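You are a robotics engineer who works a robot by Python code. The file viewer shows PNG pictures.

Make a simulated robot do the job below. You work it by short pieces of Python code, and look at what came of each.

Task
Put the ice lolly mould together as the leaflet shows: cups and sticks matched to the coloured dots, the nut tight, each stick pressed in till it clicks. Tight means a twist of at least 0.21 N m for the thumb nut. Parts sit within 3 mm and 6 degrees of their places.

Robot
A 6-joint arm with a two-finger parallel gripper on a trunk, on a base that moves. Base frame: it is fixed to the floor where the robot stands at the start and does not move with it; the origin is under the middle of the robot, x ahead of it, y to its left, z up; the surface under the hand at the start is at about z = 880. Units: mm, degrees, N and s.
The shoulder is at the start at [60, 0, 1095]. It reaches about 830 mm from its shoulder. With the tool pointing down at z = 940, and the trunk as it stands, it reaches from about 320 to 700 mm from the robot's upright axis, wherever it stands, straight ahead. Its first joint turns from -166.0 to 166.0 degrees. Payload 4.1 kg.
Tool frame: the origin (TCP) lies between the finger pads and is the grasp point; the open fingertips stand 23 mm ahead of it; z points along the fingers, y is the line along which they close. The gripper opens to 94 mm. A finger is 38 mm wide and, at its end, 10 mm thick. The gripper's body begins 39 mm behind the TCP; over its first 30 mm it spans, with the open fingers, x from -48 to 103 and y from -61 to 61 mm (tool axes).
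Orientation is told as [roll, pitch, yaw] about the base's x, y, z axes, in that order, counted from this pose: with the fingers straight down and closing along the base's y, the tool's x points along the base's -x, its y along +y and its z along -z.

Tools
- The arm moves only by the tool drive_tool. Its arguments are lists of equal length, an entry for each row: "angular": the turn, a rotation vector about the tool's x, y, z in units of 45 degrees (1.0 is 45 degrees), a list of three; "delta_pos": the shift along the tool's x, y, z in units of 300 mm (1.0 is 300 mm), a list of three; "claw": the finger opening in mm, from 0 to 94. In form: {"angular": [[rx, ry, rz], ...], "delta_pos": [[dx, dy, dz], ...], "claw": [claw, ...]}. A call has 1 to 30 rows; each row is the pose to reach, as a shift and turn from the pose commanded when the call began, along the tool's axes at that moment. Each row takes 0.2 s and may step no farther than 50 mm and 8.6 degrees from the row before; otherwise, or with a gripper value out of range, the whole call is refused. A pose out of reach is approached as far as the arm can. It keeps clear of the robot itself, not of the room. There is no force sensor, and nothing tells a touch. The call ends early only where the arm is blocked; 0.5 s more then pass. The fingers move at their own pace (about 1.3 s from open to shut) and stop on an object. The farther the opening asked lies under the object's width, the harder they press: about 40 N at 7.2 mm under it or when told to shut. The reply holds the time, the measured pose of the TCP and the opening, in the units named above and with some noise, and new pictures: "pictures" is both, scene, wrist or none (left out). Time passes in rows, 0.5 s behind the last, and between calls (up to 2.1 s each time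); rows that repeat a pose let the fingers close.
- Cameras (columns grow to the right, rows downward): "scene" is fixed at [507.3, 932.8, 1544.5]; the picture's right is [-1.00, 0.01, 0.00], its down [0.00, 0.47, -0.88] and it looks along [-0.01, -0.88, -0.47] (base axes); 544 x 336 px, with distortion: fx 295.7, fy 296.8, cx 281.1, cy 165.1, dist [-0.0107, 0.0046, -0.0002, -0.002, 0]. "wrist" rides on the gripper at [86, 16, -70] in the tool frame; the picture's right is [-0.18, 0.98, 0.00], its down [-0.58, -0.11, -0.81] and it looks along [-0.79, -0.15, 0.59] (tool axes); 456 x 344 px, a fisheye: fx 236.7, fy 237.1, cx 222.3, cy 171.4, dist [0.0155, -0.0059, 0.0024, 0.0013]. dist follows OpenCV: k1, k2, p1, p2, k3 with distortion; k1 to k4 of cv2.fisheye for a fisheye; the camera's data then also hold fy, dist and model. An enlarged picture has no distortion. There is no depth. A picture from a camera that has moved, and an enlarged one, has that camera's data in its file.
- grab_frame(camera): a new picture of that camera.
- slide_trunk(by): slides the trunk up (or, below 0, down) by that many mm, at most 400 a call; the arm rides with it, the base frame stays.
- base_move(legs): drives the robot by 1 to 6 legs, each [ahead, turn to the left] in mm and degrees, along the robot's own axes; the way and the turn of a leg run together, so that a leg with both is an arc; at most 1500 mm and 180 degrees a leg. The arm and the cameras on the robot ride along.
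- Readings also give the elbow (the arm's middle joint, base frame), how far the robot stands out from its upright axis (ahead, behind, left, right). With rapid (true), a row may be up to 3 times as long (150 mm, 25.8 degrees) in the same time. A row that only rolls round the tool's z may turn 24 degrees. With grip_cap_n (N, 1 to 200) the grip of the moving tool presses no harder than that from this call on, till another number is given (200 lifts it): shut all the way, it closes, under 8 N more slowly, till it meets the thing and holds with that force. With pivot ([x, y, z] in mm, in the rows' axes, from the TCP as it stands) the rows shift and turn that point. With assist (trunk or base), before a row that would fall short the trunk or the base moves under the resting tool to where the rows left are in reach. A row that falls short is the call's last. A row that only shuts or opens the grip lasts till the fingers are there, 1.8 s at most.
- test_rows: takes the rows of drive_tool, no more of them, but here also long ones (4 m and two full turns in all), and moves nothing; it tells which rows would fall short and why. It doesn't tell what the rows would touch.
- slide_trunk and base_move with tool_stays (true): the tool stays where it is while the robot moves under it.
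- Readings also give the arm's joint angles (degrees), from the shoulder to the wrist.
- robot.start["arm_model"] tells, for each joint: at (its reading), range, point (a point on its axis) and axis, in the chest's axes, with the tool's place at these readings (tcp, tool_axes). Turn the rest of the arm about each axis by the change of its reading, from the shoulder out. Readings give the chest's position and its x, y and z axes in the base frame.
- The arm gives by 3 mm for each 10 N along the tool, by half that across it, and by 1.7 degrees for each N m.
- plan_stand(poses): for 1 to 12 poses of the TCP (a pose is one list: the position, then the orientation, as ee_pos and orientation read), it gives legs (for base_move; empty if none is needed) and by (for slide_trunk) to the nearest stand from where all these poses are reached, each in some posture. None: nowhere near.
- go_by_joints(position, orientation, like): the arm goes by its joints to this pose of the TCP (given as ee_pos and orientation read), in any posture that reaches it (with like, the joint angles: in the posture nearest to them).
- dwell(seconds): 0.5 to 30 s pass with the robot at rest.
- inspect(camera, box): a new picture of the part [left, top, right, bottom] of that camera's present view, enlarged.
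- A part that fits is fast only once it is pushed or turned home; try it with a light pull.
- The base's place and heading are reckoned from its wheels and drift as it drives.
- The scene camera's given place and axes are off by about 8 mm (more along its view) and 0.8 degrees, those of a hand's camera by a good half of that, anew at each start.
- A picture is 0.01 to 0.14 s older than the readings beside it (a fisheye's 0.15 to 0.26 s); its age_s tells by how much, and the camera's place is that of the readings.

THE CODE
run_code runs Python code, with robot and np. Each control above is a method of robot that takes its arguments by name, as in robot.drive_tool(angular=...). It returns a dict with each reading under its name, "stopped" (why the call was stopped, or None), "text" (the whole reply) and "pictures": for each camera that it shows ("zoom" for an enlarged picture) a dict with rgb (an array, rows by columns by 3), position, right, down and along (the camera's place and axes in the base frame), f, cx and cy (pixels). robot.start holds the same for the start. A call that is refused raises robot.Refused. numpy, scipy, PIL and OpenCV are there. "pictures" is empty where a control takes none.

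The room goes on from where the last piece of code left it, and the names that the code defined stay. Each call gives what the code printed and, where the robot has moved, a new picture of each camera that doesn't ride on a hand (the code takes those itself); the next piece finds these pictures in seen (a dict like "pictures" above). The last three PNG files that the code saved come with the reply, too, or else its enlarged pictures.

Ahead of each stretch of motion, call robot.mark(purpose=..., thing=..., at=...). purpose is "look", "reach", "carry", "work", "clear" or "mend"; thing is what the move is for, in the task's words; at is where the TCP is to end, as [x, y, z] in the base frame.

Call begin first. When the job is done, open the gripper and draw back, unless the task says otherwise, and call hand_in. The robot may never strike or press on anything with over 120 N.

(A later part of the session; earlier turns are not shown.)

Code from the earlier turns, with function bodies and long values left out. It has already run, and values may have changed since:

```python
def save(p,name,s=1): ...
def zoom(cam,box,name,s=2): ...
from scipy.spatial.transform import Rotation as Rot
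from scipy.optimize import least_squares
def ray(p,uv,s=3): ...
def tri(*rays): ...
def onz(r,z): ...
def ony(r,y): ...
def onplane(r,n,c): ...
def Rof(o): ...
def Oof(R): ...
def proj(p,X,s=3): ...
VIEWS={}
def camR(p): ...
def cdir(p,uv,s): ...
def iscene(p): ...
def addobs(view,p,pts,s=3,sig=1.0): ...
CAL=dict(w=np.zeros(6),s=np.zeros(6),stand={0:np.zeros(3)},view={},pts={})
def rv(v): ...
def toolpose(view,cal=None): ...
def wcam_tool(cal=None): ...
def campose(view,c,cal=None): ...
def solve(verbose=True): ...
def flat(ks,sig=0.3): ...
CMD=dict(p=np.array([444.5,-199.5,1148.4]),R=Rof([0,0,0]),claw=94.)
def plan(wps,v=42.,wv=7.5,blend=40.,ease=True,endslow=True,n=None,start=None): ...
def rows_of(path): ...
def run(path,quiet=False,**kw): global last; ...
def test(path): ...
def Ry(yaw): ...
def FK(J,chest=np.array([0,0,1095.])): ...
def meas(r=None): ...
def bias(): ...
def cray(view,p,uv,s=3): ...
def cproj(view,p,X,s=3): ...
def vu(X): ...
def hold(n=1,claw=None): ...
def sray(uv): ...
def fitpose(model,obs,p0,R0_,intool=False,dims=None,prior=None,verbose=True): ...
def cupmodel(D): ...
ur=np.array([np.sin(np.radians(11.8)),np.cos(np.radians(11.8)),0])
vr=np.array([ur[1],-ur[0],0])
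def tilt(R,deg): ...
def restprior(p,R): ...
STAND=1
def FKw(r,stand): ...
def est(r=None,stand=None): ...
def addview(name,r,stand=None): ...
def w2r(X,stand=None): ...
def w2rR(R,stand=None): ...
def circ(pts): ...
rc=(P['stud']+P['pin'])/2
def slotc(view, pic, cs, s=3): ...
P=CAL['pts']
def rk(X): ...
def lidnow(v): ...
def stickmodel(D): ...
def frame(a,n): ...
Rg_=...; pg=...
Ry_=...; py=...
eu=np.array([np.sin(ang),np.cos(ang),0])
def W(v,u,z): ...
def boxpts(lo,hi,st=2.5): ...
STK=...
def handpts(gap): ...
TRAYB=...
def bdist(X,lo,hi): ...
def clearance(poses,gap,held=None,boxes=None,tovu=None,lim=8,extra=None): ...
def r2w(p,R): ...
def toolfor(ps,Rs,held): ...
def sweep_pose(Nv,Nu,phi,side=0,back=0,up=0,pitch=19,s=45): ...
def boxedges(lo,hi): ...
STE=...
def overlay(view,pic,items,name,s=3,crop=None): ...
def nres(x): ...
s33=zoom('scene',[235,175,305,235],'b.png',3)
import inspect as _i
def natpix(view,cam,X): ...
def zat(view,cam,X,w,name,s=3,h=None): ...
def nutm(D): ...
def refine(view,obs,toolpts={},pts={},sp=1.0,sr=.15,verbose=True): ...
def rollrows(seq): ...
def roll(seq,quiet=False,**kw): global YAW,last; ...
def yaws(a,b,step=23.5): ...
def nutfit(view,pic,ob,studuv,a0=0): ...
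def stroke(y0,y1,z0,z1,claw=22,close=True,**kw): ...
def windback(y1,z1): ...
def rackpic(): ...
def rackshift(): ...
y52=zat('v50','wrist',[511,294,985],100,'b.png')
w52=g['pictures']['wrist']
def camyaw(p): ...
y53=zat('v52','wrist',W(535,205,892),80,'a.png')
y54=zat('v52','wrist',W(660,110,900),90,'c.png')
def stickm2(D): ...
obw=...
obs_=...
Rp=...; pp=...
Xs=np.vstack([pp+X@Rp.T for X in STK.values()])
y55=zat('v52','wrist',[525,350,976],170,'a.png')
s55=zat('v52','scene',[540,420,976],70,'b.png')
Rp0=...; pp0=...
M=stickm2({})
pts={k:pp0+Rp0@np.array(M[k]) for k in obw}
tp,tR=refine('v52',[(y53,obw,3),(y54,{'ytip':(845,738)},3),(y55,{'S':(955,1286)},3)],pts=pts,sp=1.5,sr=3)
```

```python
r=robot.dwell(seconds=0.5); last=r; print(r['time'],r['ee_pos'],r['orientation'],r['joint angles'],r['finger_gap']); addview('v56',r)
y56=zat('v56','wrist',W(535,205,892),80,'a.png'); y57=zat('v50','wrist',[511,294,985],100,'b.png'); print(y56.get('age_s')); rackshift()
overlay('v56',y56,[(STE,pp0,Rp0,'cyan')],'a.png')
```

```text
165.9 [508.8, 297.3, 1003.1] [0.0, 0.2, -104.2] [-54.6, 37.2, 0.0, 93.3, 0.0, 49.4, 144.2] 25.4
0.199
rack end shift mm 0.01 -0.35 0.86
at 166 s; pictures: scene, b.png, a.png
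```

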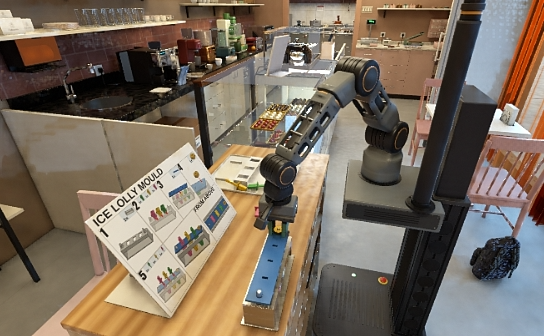

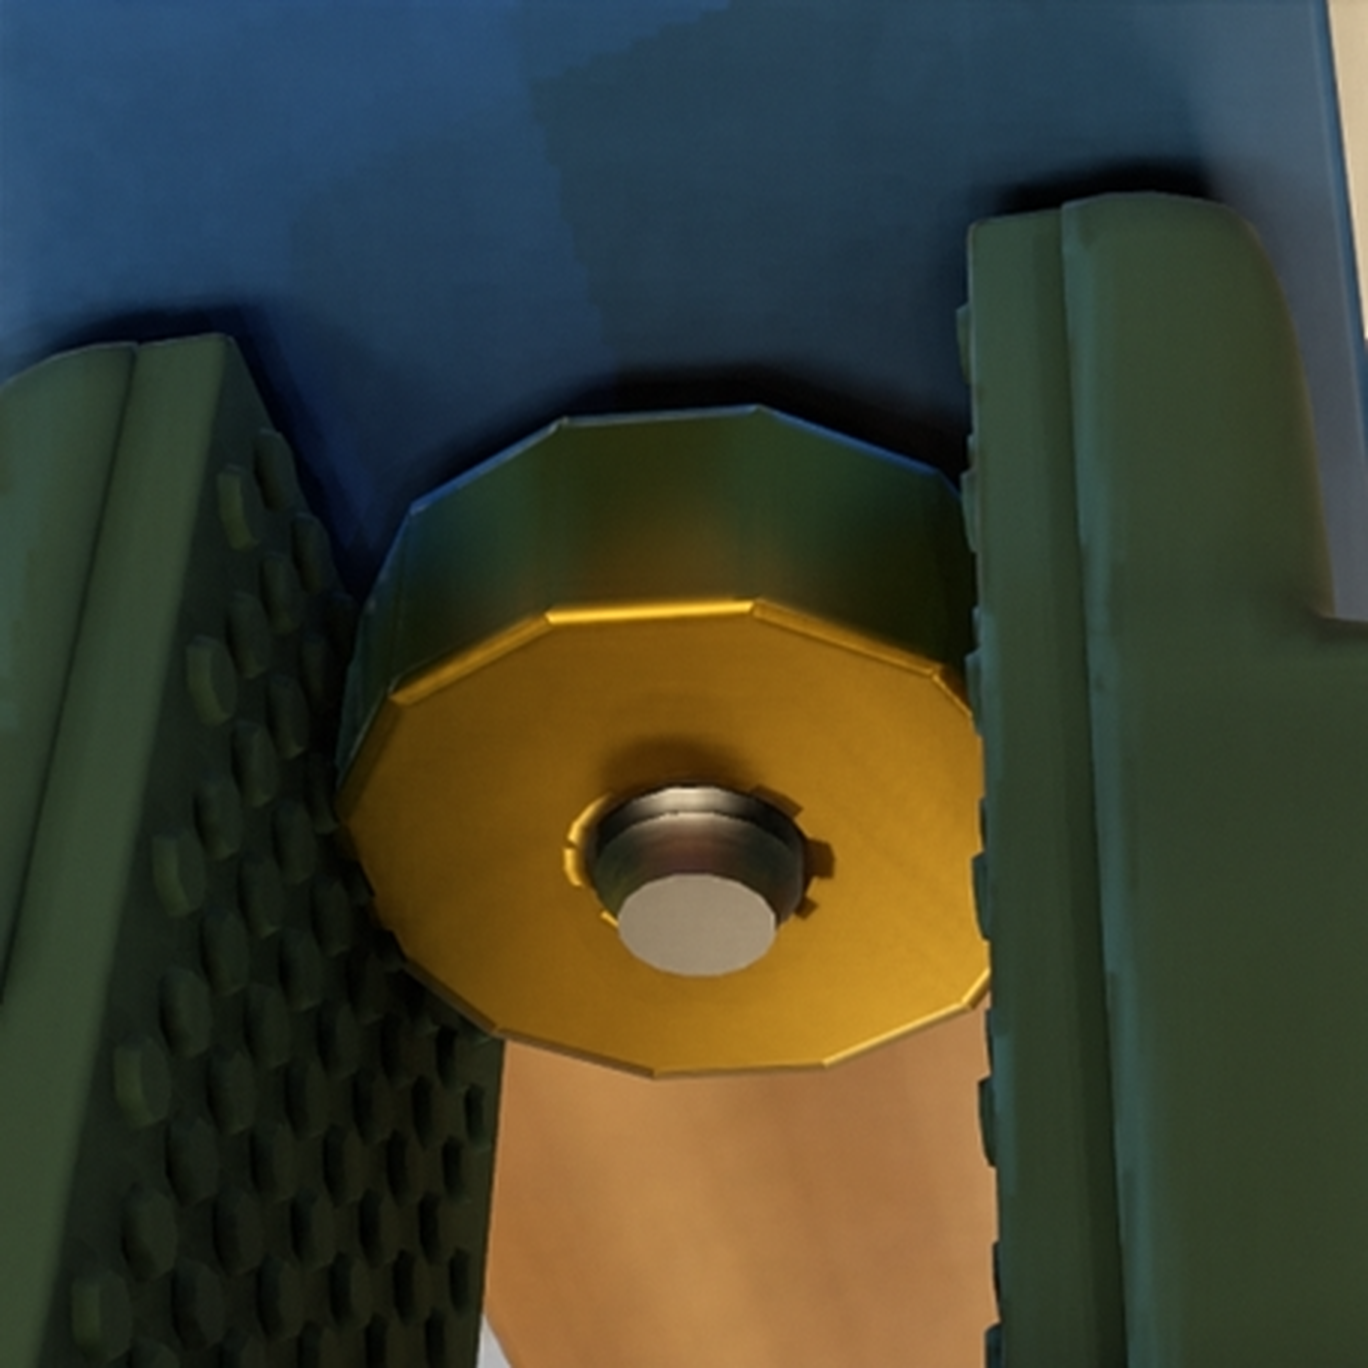

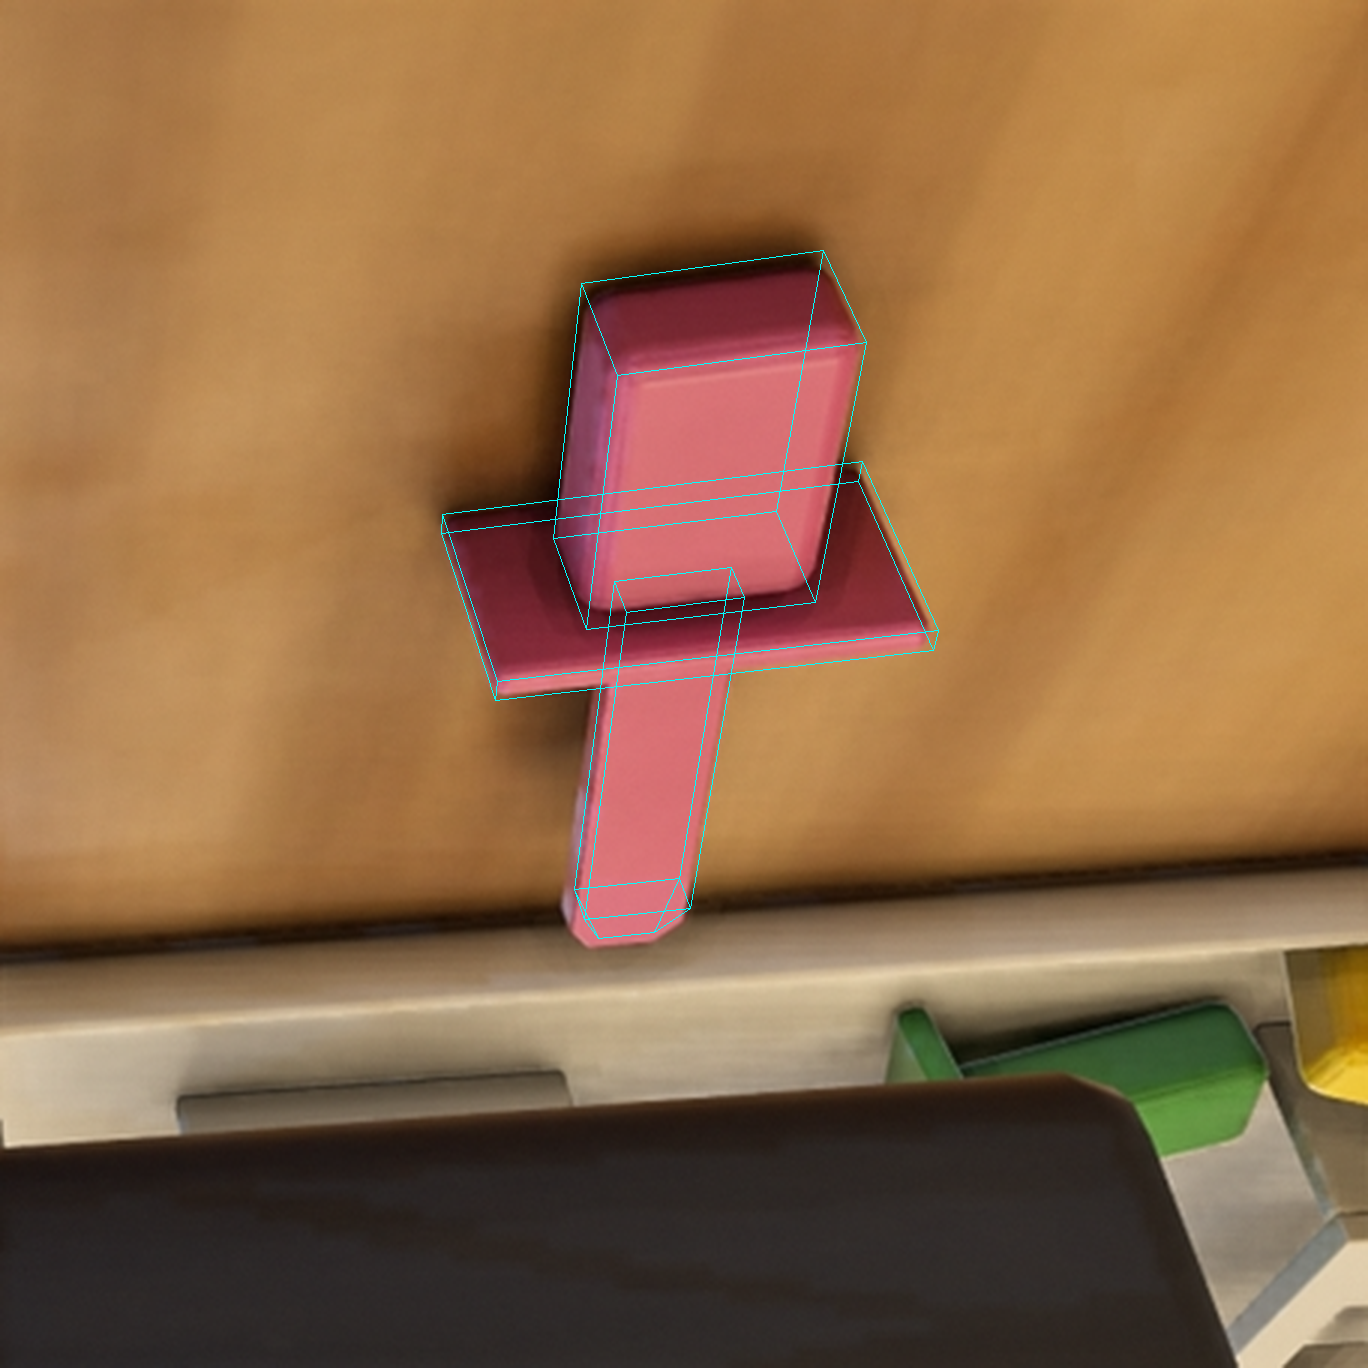

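```python
obw={'f++':(501,689),'f-+':(926,640),'fh+-':(447,525),'fh--':(856,470),'h++':(630,368),'h-+':(848,340),'h+-':(605,308),'h--':(819,280),'tiptop':(622,944)}
pp,Rp,D=fitpose(stickm2,[('v56',y56,obw,3),('v56',s33,obs_,3)],pp0,Rp0,prior=lambda p,R:[(p[2]-891.2)/.3,R[2,0]/.003,(R[2,2]+.135)/.005])
print(vu(pp),'az',np.degrees(np.arctan2(Rp[1,2],Rp[0,2])),'el',np.degrees(np.arcsin(Rp[2,2])))
def graspflat(ps,Rs,th,aA=26,zA=881.2):
    t=np.radians(th); z=Rs@np.array([0,-np.sin(t),-np.cos(t)]); x=Rs@np.array([0,np.cos(t),-np.sin(t)]); R=np.array([x,np.cross(z,x),z]).T
    A0=ps+Rs[:,2]*aA; A=A0+Rs[:,1]*(zA-A0[2])/Rs[2,1]
    return A+19*x-23*z,R
def heldof(ps,Rs,p,R): return R.T@(ps-p),R.T@Rs
gp,gR=graspflat(pp,Rp,33); H=heldof(pp,Rp,gp,gR); print(gp,Oof(gR),'tcp in stick',Rp.T@(gp-pp))
print(clearance([(gp,gR)],38,lim=15))
# slots now
SL={}
for nm,c in {'Y':[(857,311),(981,329),(969,372),(844,351)],'P':[(730,701),(863,724),(850,770),(716,747)]}.items():
    Q=np.array([onz(cray('v56',s55,uv),975.7) for uv in c]); SL[nm]=Q.mean(0); print(nm,Q.mean(0),rk(Q.mean(0)))
SL['G']=2*SL['Y']-SL['P']; d=SL['P']-SL['Y']; print(SL['G'],np.linalg.norm(d),np.degrees(np.arctan2(d[1],d[0])))
ur3=np.array([*ur[:2],0]); vr3=np.array([*vr[:2],0])
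Rins=frame([0,0,1],-ur3)
ip,iR=toolfor(SL['P'],Rins,H); print(ip,Oof(iR),rk(ip))
RACKB={'lid':((-28.5,-120,970),(27.5,120,976)),'nut':((-15,-117.5,976),(13.5,-89,991.5)),'stud':((-5,-107.5,976),(3.5,-99,994.5)),'pin':((-7,96,976),(7,110,989)),'rack':((-37,-118,880),(37,118,957.5)),'base':((-43,-122,880),(43,122,886))}
tork=lambda X:np.c_[(X[:,:2]-rc[:2])@vr[:2],(X[:,:2]-rc[:2])@ur[:2],X[:,2]]
print(clearance([(ip,iR)],21,boxes=RACKB,tovu=tork,lim=25)); print(clearance([(gp,gR)],38,boxes=RACKB,tovu=tork,lim=60))
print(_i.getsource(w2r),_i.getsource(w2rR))
```

```text
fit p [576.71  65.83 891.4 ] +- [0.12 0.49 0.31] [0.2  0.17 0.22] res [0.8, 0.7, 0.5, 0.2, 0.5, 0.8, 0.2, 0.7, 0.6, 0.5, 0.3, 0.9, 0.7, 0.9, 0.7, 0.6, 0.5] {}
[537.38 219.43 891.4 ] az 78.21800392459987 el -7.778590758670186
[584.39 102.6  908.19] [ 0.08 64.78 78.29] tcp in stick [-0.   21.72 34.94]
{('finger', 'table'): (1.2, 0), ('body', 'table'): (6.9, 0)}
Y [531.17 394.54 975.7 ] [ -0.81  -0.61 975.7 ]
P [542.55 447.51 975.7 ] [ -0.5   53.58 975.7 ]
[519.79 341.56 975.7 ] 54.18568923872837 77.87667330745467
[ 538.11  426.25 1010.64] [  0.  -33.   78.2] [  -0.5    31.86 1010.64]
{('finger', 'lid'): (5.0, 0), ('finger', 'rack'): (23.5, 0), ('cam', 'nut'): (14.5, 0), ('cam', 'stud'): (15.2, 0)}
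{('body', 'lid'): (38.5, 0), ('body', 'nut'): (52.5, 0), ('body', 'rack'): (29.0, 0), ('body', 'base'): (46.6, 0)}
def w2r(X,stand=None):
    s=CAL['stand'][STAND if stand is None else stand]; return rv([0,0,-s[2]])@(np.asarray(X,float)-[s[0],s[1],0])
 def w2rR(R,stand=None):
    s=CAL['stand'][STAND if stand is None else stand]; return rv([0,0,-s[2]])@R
at 166 s; pictures: none, as the robot has not moved
```

```python
LEAF={'leaf%d'%i:((618+20*i,240,880),(900,700,925+40*i)) for i in range(6)}
def chk(path,gap,held=None,lim=25,extra=None):
    ps=[r2w(p,R) for p,R,c in path]
    print(' rack',clearance(ps,gap,held,boxes=RACKB,tovu=tork,lim=lim,extra=extra)); print(' tray',clearance(ps,gap,held,boxes={**TRAYB,**LEAF},lim=lim))
def wp(p,R,c): return (w2r(p),w2rR(R),c)
pre=gp-gR[:,2]*20+[0,0,13]
c0=CMD['p'].copy()
pathA=[(c0+[0,0,1.5],Ry(-104),38)]+plan([(c0+[0,0,42],Ry(-98),38),wp([550,205,1045],tilt(Ry(-5),15),38),wp([582,140,975],tilt(Ry(62),50),38),wp(pre,gR,38)],v=42,wv=8.3,start=dict(p=c0+[0,0,1.5],R=Ry(-104),claw=38))
pathA+=[pathA[-1]]
print(len(pathA)); chk(pathA[3:],38); print(test(pathA))
```

```text
28
 rack {}
 tray {('finger', 'table'): (22.7, 23)}
would fall short: row 26, 27, 28 (row 26: joint 6 at its end (1 is at the shoulder); short by 5.0 mm and 151.0 degrees; another posture of the arm reaches the last pose; with assist the robot looks for a place from which the rows are in reach)
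at 166 s; pictures: scene
```

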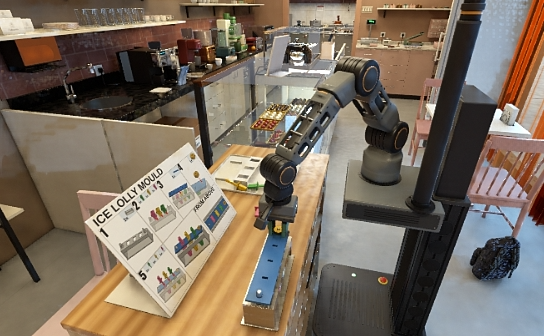

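```python
def rows_of(path):
    A=[];prev=np.zeros(3)
    for p,R,c in path:
        v=Rot.from_matrix(CMD['R'].T@R).as_rotvec(); n=np.linalg.norm(v)
        if n>1e-6:
            v2=v*(1-2*np.pi/n)
            if np.linalg.norm(v2-prev)<np.linalg.norm(v-prev): v=v2
        A.append((np.degrees(v)/45).tolist()); prev=v
    return dict(angular=A,delta_pos=[(CMD['R'].T@(p-CMD['p'])/300).tolist() for p,R,c in path],claw=[float(np.clip(c,0,94)) for p,R,c in path])
print(test(pathA))
print(robot.start['arm_model'])
A=np.array(rows_of(pathA)['angular'])*45; print(np.linalg.norm(np.diff(A,axis=0),axis=1))
```

```text
every row is in reach
{'at': [27.42, 12.16, 0.0, 95.43, 0.0, 72.41, -27.42], 'range': [[-164.0, 164.0], [-84.0, 118.0], [0.0, 0.0], [2.0, 147.0], [-164.0, 164.0], [-115.0, 115.0], [-172.0, 172.0]], 'point': [[60.0, 0.0, -160.8], [60.0, 0.0, 0.1], [77.5, -9.1, 91.6], [149.8, -46.6, 297.6], [250.7, -98.9, 299.6], [444.5, -199.5, 230.4], [444.5, -199.5, 160.4]], 'axis': [[0.0, 0.0, -1.0], [0.4605, 0.8877, 0.0], [0.0, 0.0, 0.0], [0.4605, 0.8877, 0.0], [0.8462, -0.4389, -0.3022], [0.4604, 0.8877, -0.0001], [-0.0001, 0.0, -1.0]], 'slides': [False, False, False, False, False, False, False], 'tcp': [444.5, -199.5, 53.4], 'tool_axes': [[-1.0, -0.0001, 0.0001], [-0.0001, 1.0, 0.0], [-0.0001, 0.0, -1.0]]}
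[ 3.05  5.91  8.14  8.14  8.14  8.14  8.14  8.14  8.14  8.14  8.14  8.14  8.14  8.18  8.48  8.5   8.53  8.56  8.6   8.65  8.71  8.77  9.65 10.76
  7.67  3.88  0.  ]
at 166 s; pictures: scene
```

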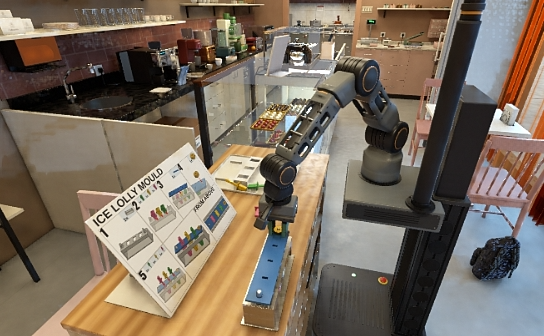

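```python
def ik(p,R,J0):
    idx=[0,1,3,4,5,6]
    def f(x):
        J=np.zeros(7); J[idx]=x; q,Q=FKw({'joint angles':J},STAND)
        return np.concatenate([q-p,200*Rot.from_matrix(Q@R.T).as_rotvec()])
    s=least_squares(f,np.array(J0,float)[idx]); J=np.zeros(7); J[idx]=s.x; return J,np.linalg.norm(s.fun)
def joints(path,J0=None,every=3):
    J=np.array(last['joint angles'] if J0 is None else J0,float); out=[]
    for p,R,c in path:
        J2,e=ik(p,R,J); out.append(np.r_[J2,e,np.abs(J2-J).max()]); J=J2
    out=np.array(out)
    with np.printoptions(precision=0,suppress=True): print(out[::-1][::every][::-1][:,[0,1,3,4,5,6,7,8]])
    print('max step',out[:,8].max().round(1),'max err',out[:,7].max().round(1)); return J
J=joints(pathA)
pathG=plan([wp(gp,gR,38)],start=dict(p=pathA[-1][0],R=pathA[-1][1],claw=38),v=8); J=joints(pathG,J)
pathB=plan([wp(gp+[0,0,60],gR,15),wp([560,250,1085],tilt(Ry(78.2),15),15),wp(ip+[0,0,85],iR,15),wp(ip,iR,15)],start=dict(p=pathG[-1][0],R=pathG[-1][1],claw=15)); J=joints(pathB,J)
```

```text
[[-55.  37.  94.   0.  49. 144.   0.   0.]
 [-53.  33.  93.   2.  54. 124.   0.  11.]
 [-48.  33.  93.   7.  57.  93.   0.  10.]
 [-45.  34.  91.   9.  61.  64.   0.   9.]
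 [-41.  36.  88.   9.  67.  37.   0.   9.]
 [-40.  43.  79.   3.  79.  17.   0.   6.]
 [-41.  53.  69.  -7.  91.  -0.   0.   6.]
 [-43.  60.  63. -19.  98. -19.   0.   6.]
 [-45.  68.  62. -35.  99. -30.   0.   6.]
 [-46.  71.  62. -42.  99. -32.   0.   0.]]
max step 10.5 max err 0.0
[[-46.  72.  64. -42.  97. -31.   0.   1.]
 [-45.  72.  65. -43.  96. -31.   0.   0.]]
max step 0.7 max err 0.0
[[-45.  69.  67. -43.  96. -31.   0.   3.]
 [-47.  56.  73. -34.  92. -34.   0.   5.]
 [-49.  45.  75. -21.  83. -37.   0.   5.]
 [-51.  38.  77.  -6.  72. -39.   0.   5.]
 [-54.  36.  80.   9.  55. -44.   0.   6.]
 [-57.  37.  84.  33.  36. -59.   0.  10.]
 [-57.  44.  85.  41.  29. -68.   0.   2.]]
max step 9.8 max err 0.0
at 166 s; pictures: none, as the robot has not moved
```

```python
robot.mark(purpose='clear',thing='thumb nut',at=pathA[0][0].tolist())
r=run(pathA[:1])
robot.mark(purpose='reach',thing='pink stick',at=w2r(gp).tolist())
try: r=run(pathA[1:])
except robot.Refused as e:
    print('REF',e); r=run(pathA[1:15]); r=run(pathA[15:])
addview('v58',r); print(toolpose('v58')[0]-pre)
y58=zat('v58','wrist',pp+Rp[:,2]*15,130,'a.png'); s58=zat('v58','scene',pp+[0,20,20],80,'b.png')
```

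```text
t 167.5 pos [509.8, 295.9, 1001.6] ori [0.0, 0.0, -103.8] gap 38.3 err [2.5 0.4 0.6] [0.  0.  0.2] J [-54.5, 37.3, 0.0, 93.5, 0.0, 49.2, 143.8] stopped None
t 173.2 pos [587.4, 122.2, 930.4] ori [0.6, 64.7, 78.8] gap 38.3 err [0.89 0.5  0.69] [ 0.12  0.2  -0.18] J [-46.2, 71.3, 0.0, 62.0, -41.7, 99.2, -32.6] stopped None
[0.3  0.42 0.91]
at 173 s; pictures: scene, a.png, b.png
```

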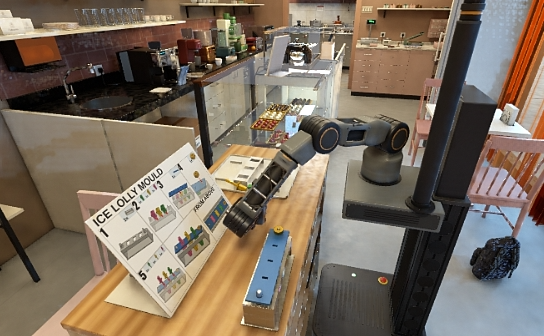

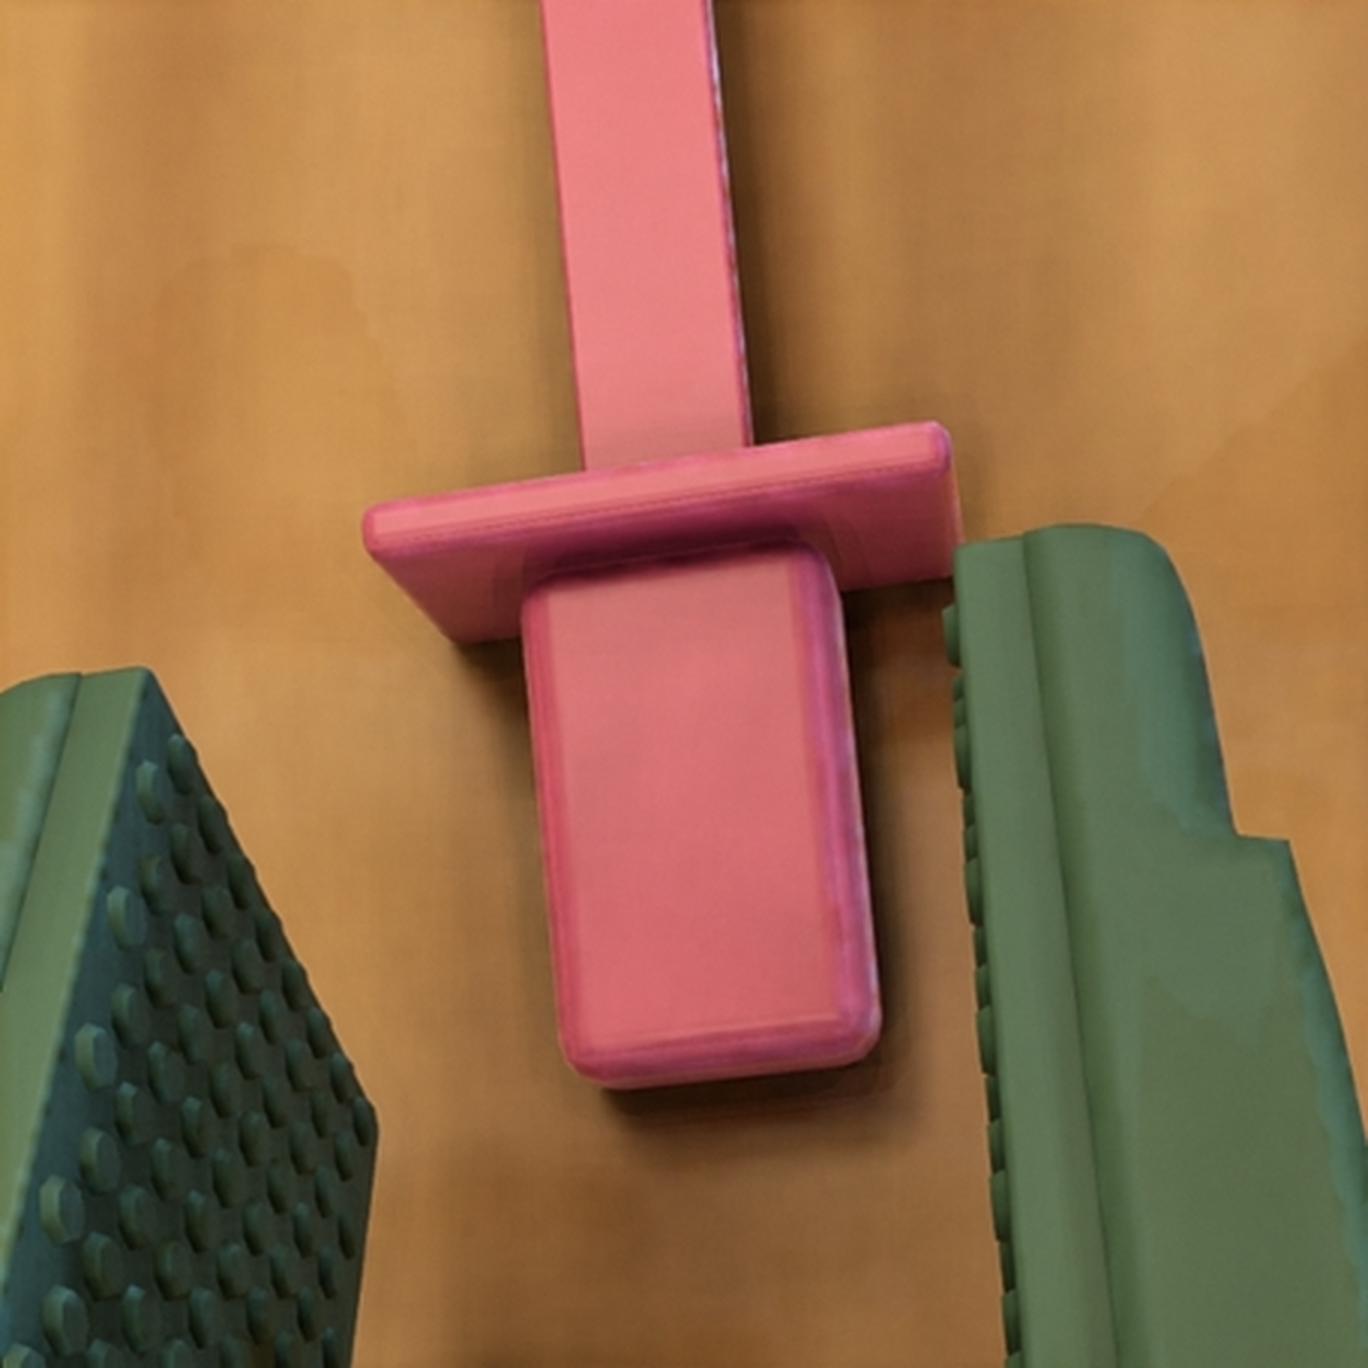

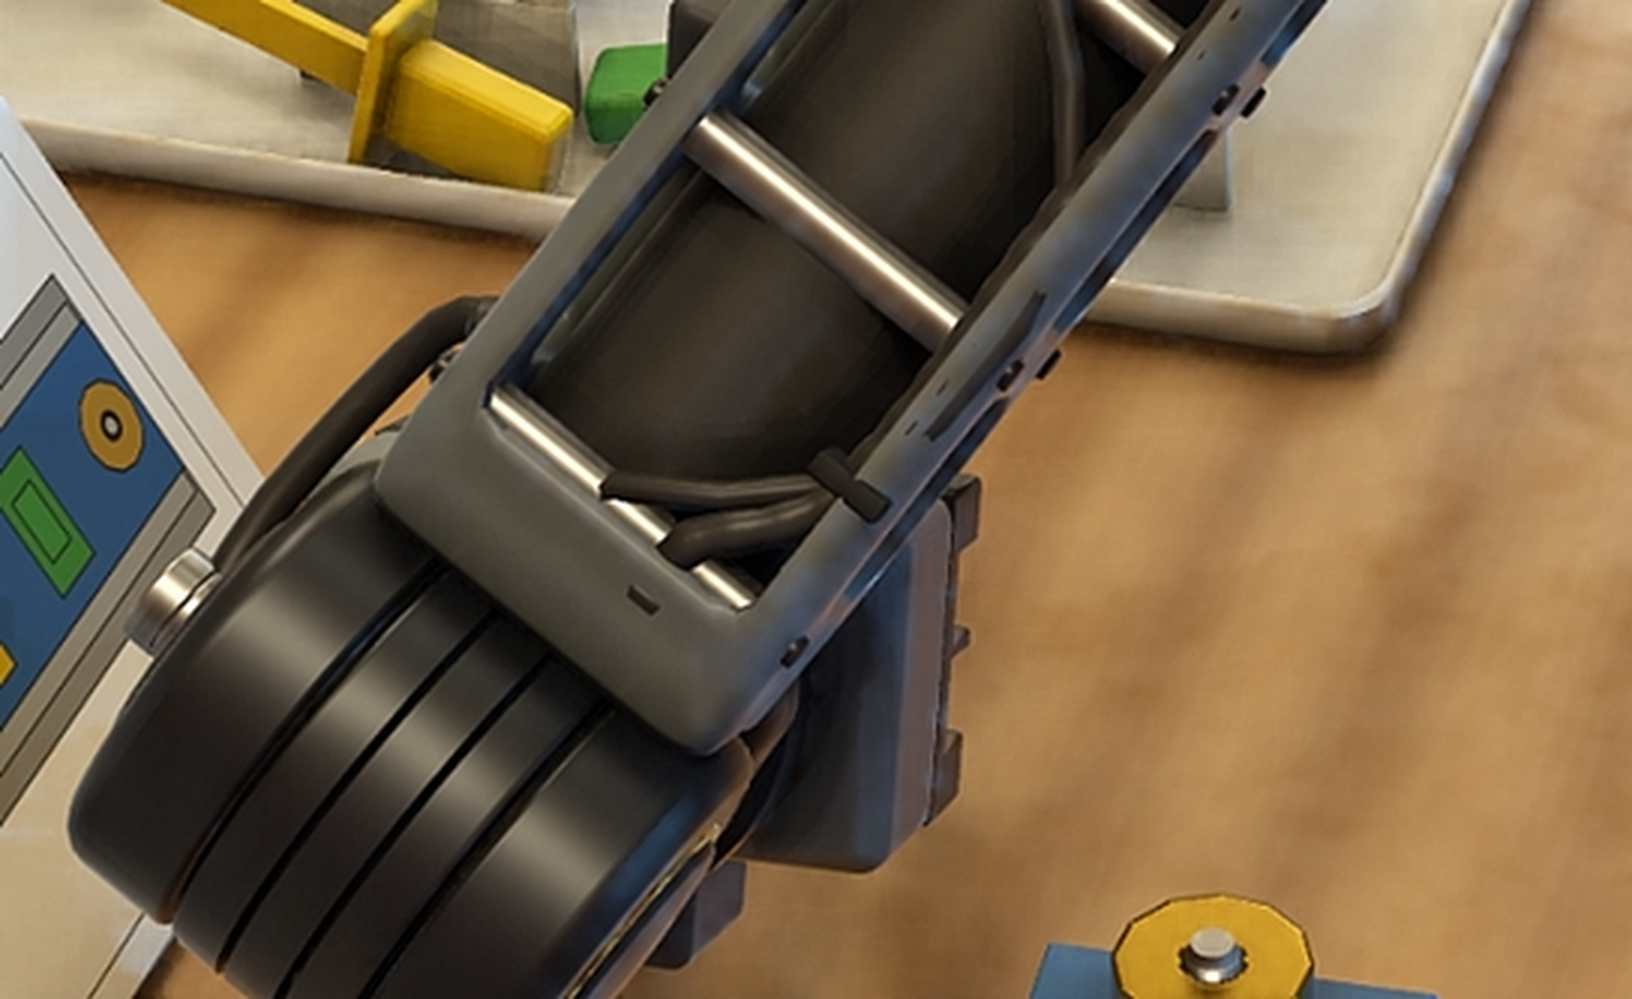

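```python
overlay('v58',y58,[(STE,pp,Rp,'cyan')],'a.png')
y59=zat('v58','wrist',W(640,100,900),170,'b.png'); overlay('v58',y59,[(STE,py,Ry_,'cyan'),(STE,pg,Rg_,'red'),(STE,pp,Rp,'cyan')],'b.png')
s59=zat('v58','scene',[511,294,985],45,'c.png')
```

```text
at 173 s; pictures: a.png, b.png, c.png
```

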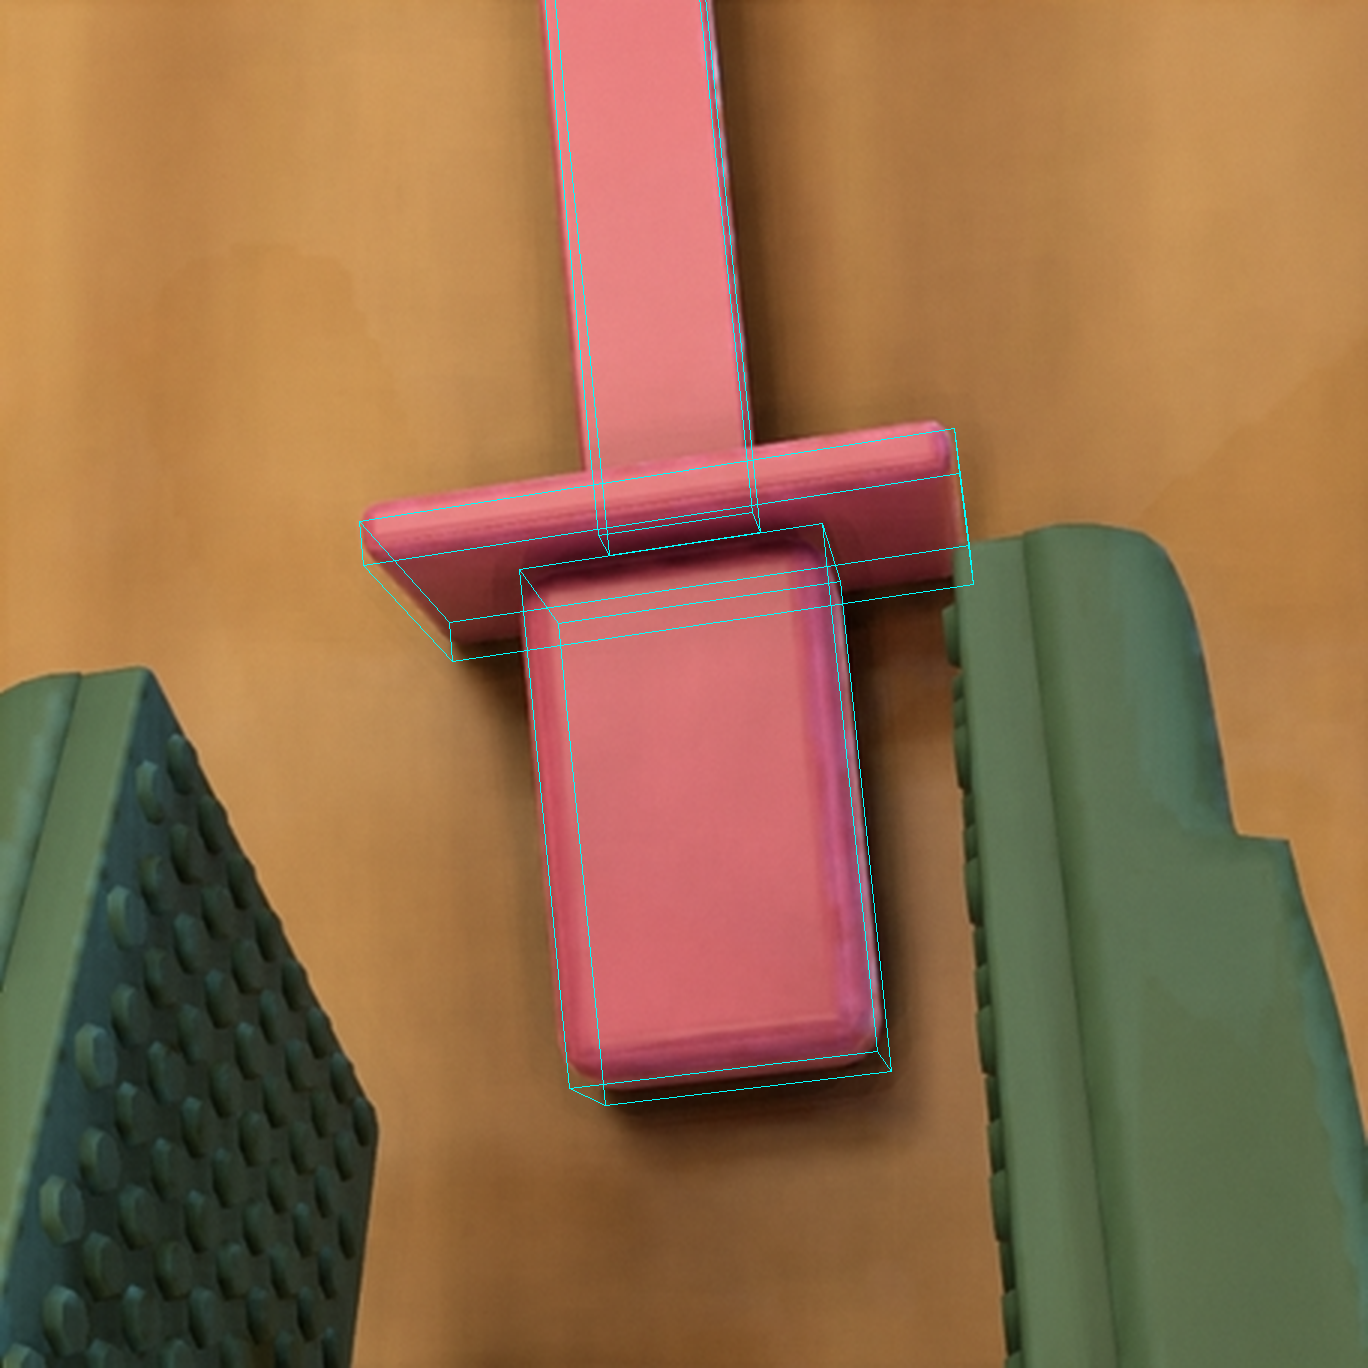

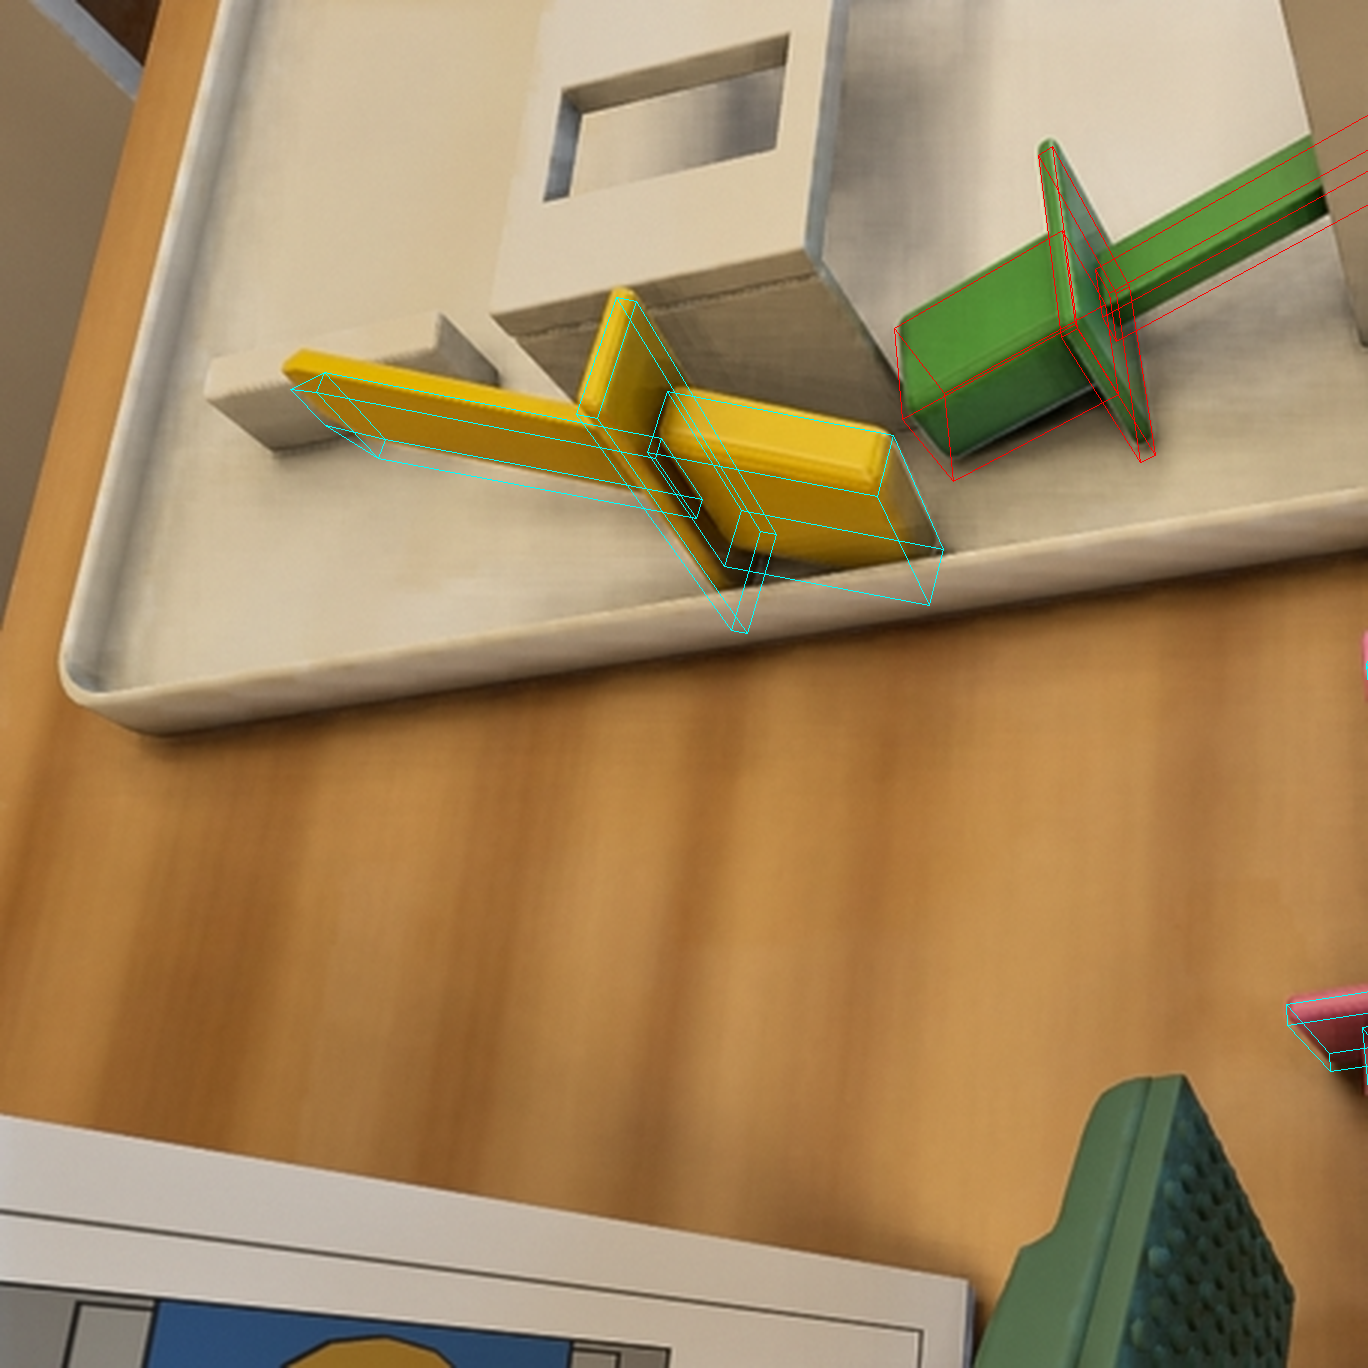

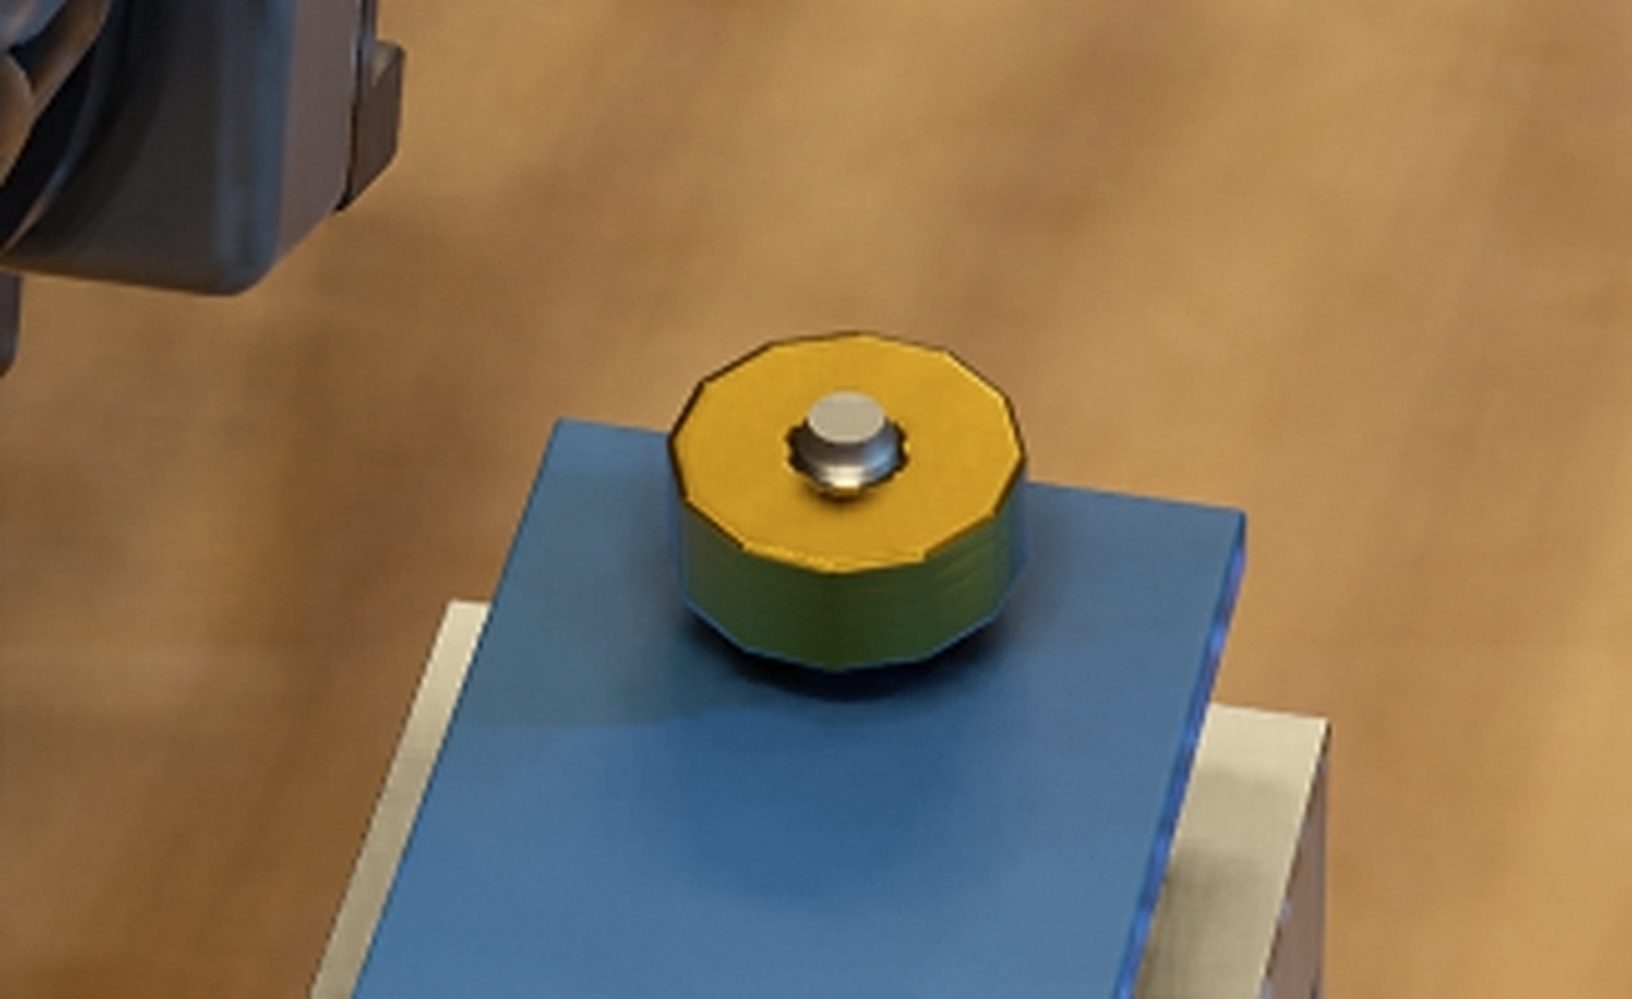

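```python
y60=zat('v58','wrist',py+Ry_[:,2]*-10,100,'b.png'); y61=zat('v58','wrist',pg+Rg_[:,2]*-3,100,'c.png')
g1=gp+[-.4,-1.4,-.6]
robot.mark(purpose='reach',thing='pink stick',at=w2r(g1).tolist())
path=plan([wp(g1,gR,38)],v=11); path+=[path[-1]]
r=run(path); addview('v62',r); print(toolpose('v62')[0]-gp)
y62=zat('v62','wrist',pp+Rp[:,2]*15,140,'a.png'); overlay('v62',y62,[(STE,pp,Rp,'cyan')],'a.png')
```

```text
t 174.3 pos [583.9, 103.0, 907.7] ori [0.4, 64.6, 78.6] gap 38.3 err [1.41 0.43 0.11] [ 0.2  0.1 -0.2] J [-44.6, 72.3, 0.0, 64.6, -42.6, 95.8, -30.9] stopped None
[ 1.04 -1.52  0.22]
at 174 s; pictures: scene, b.png, c.png, a.png
```

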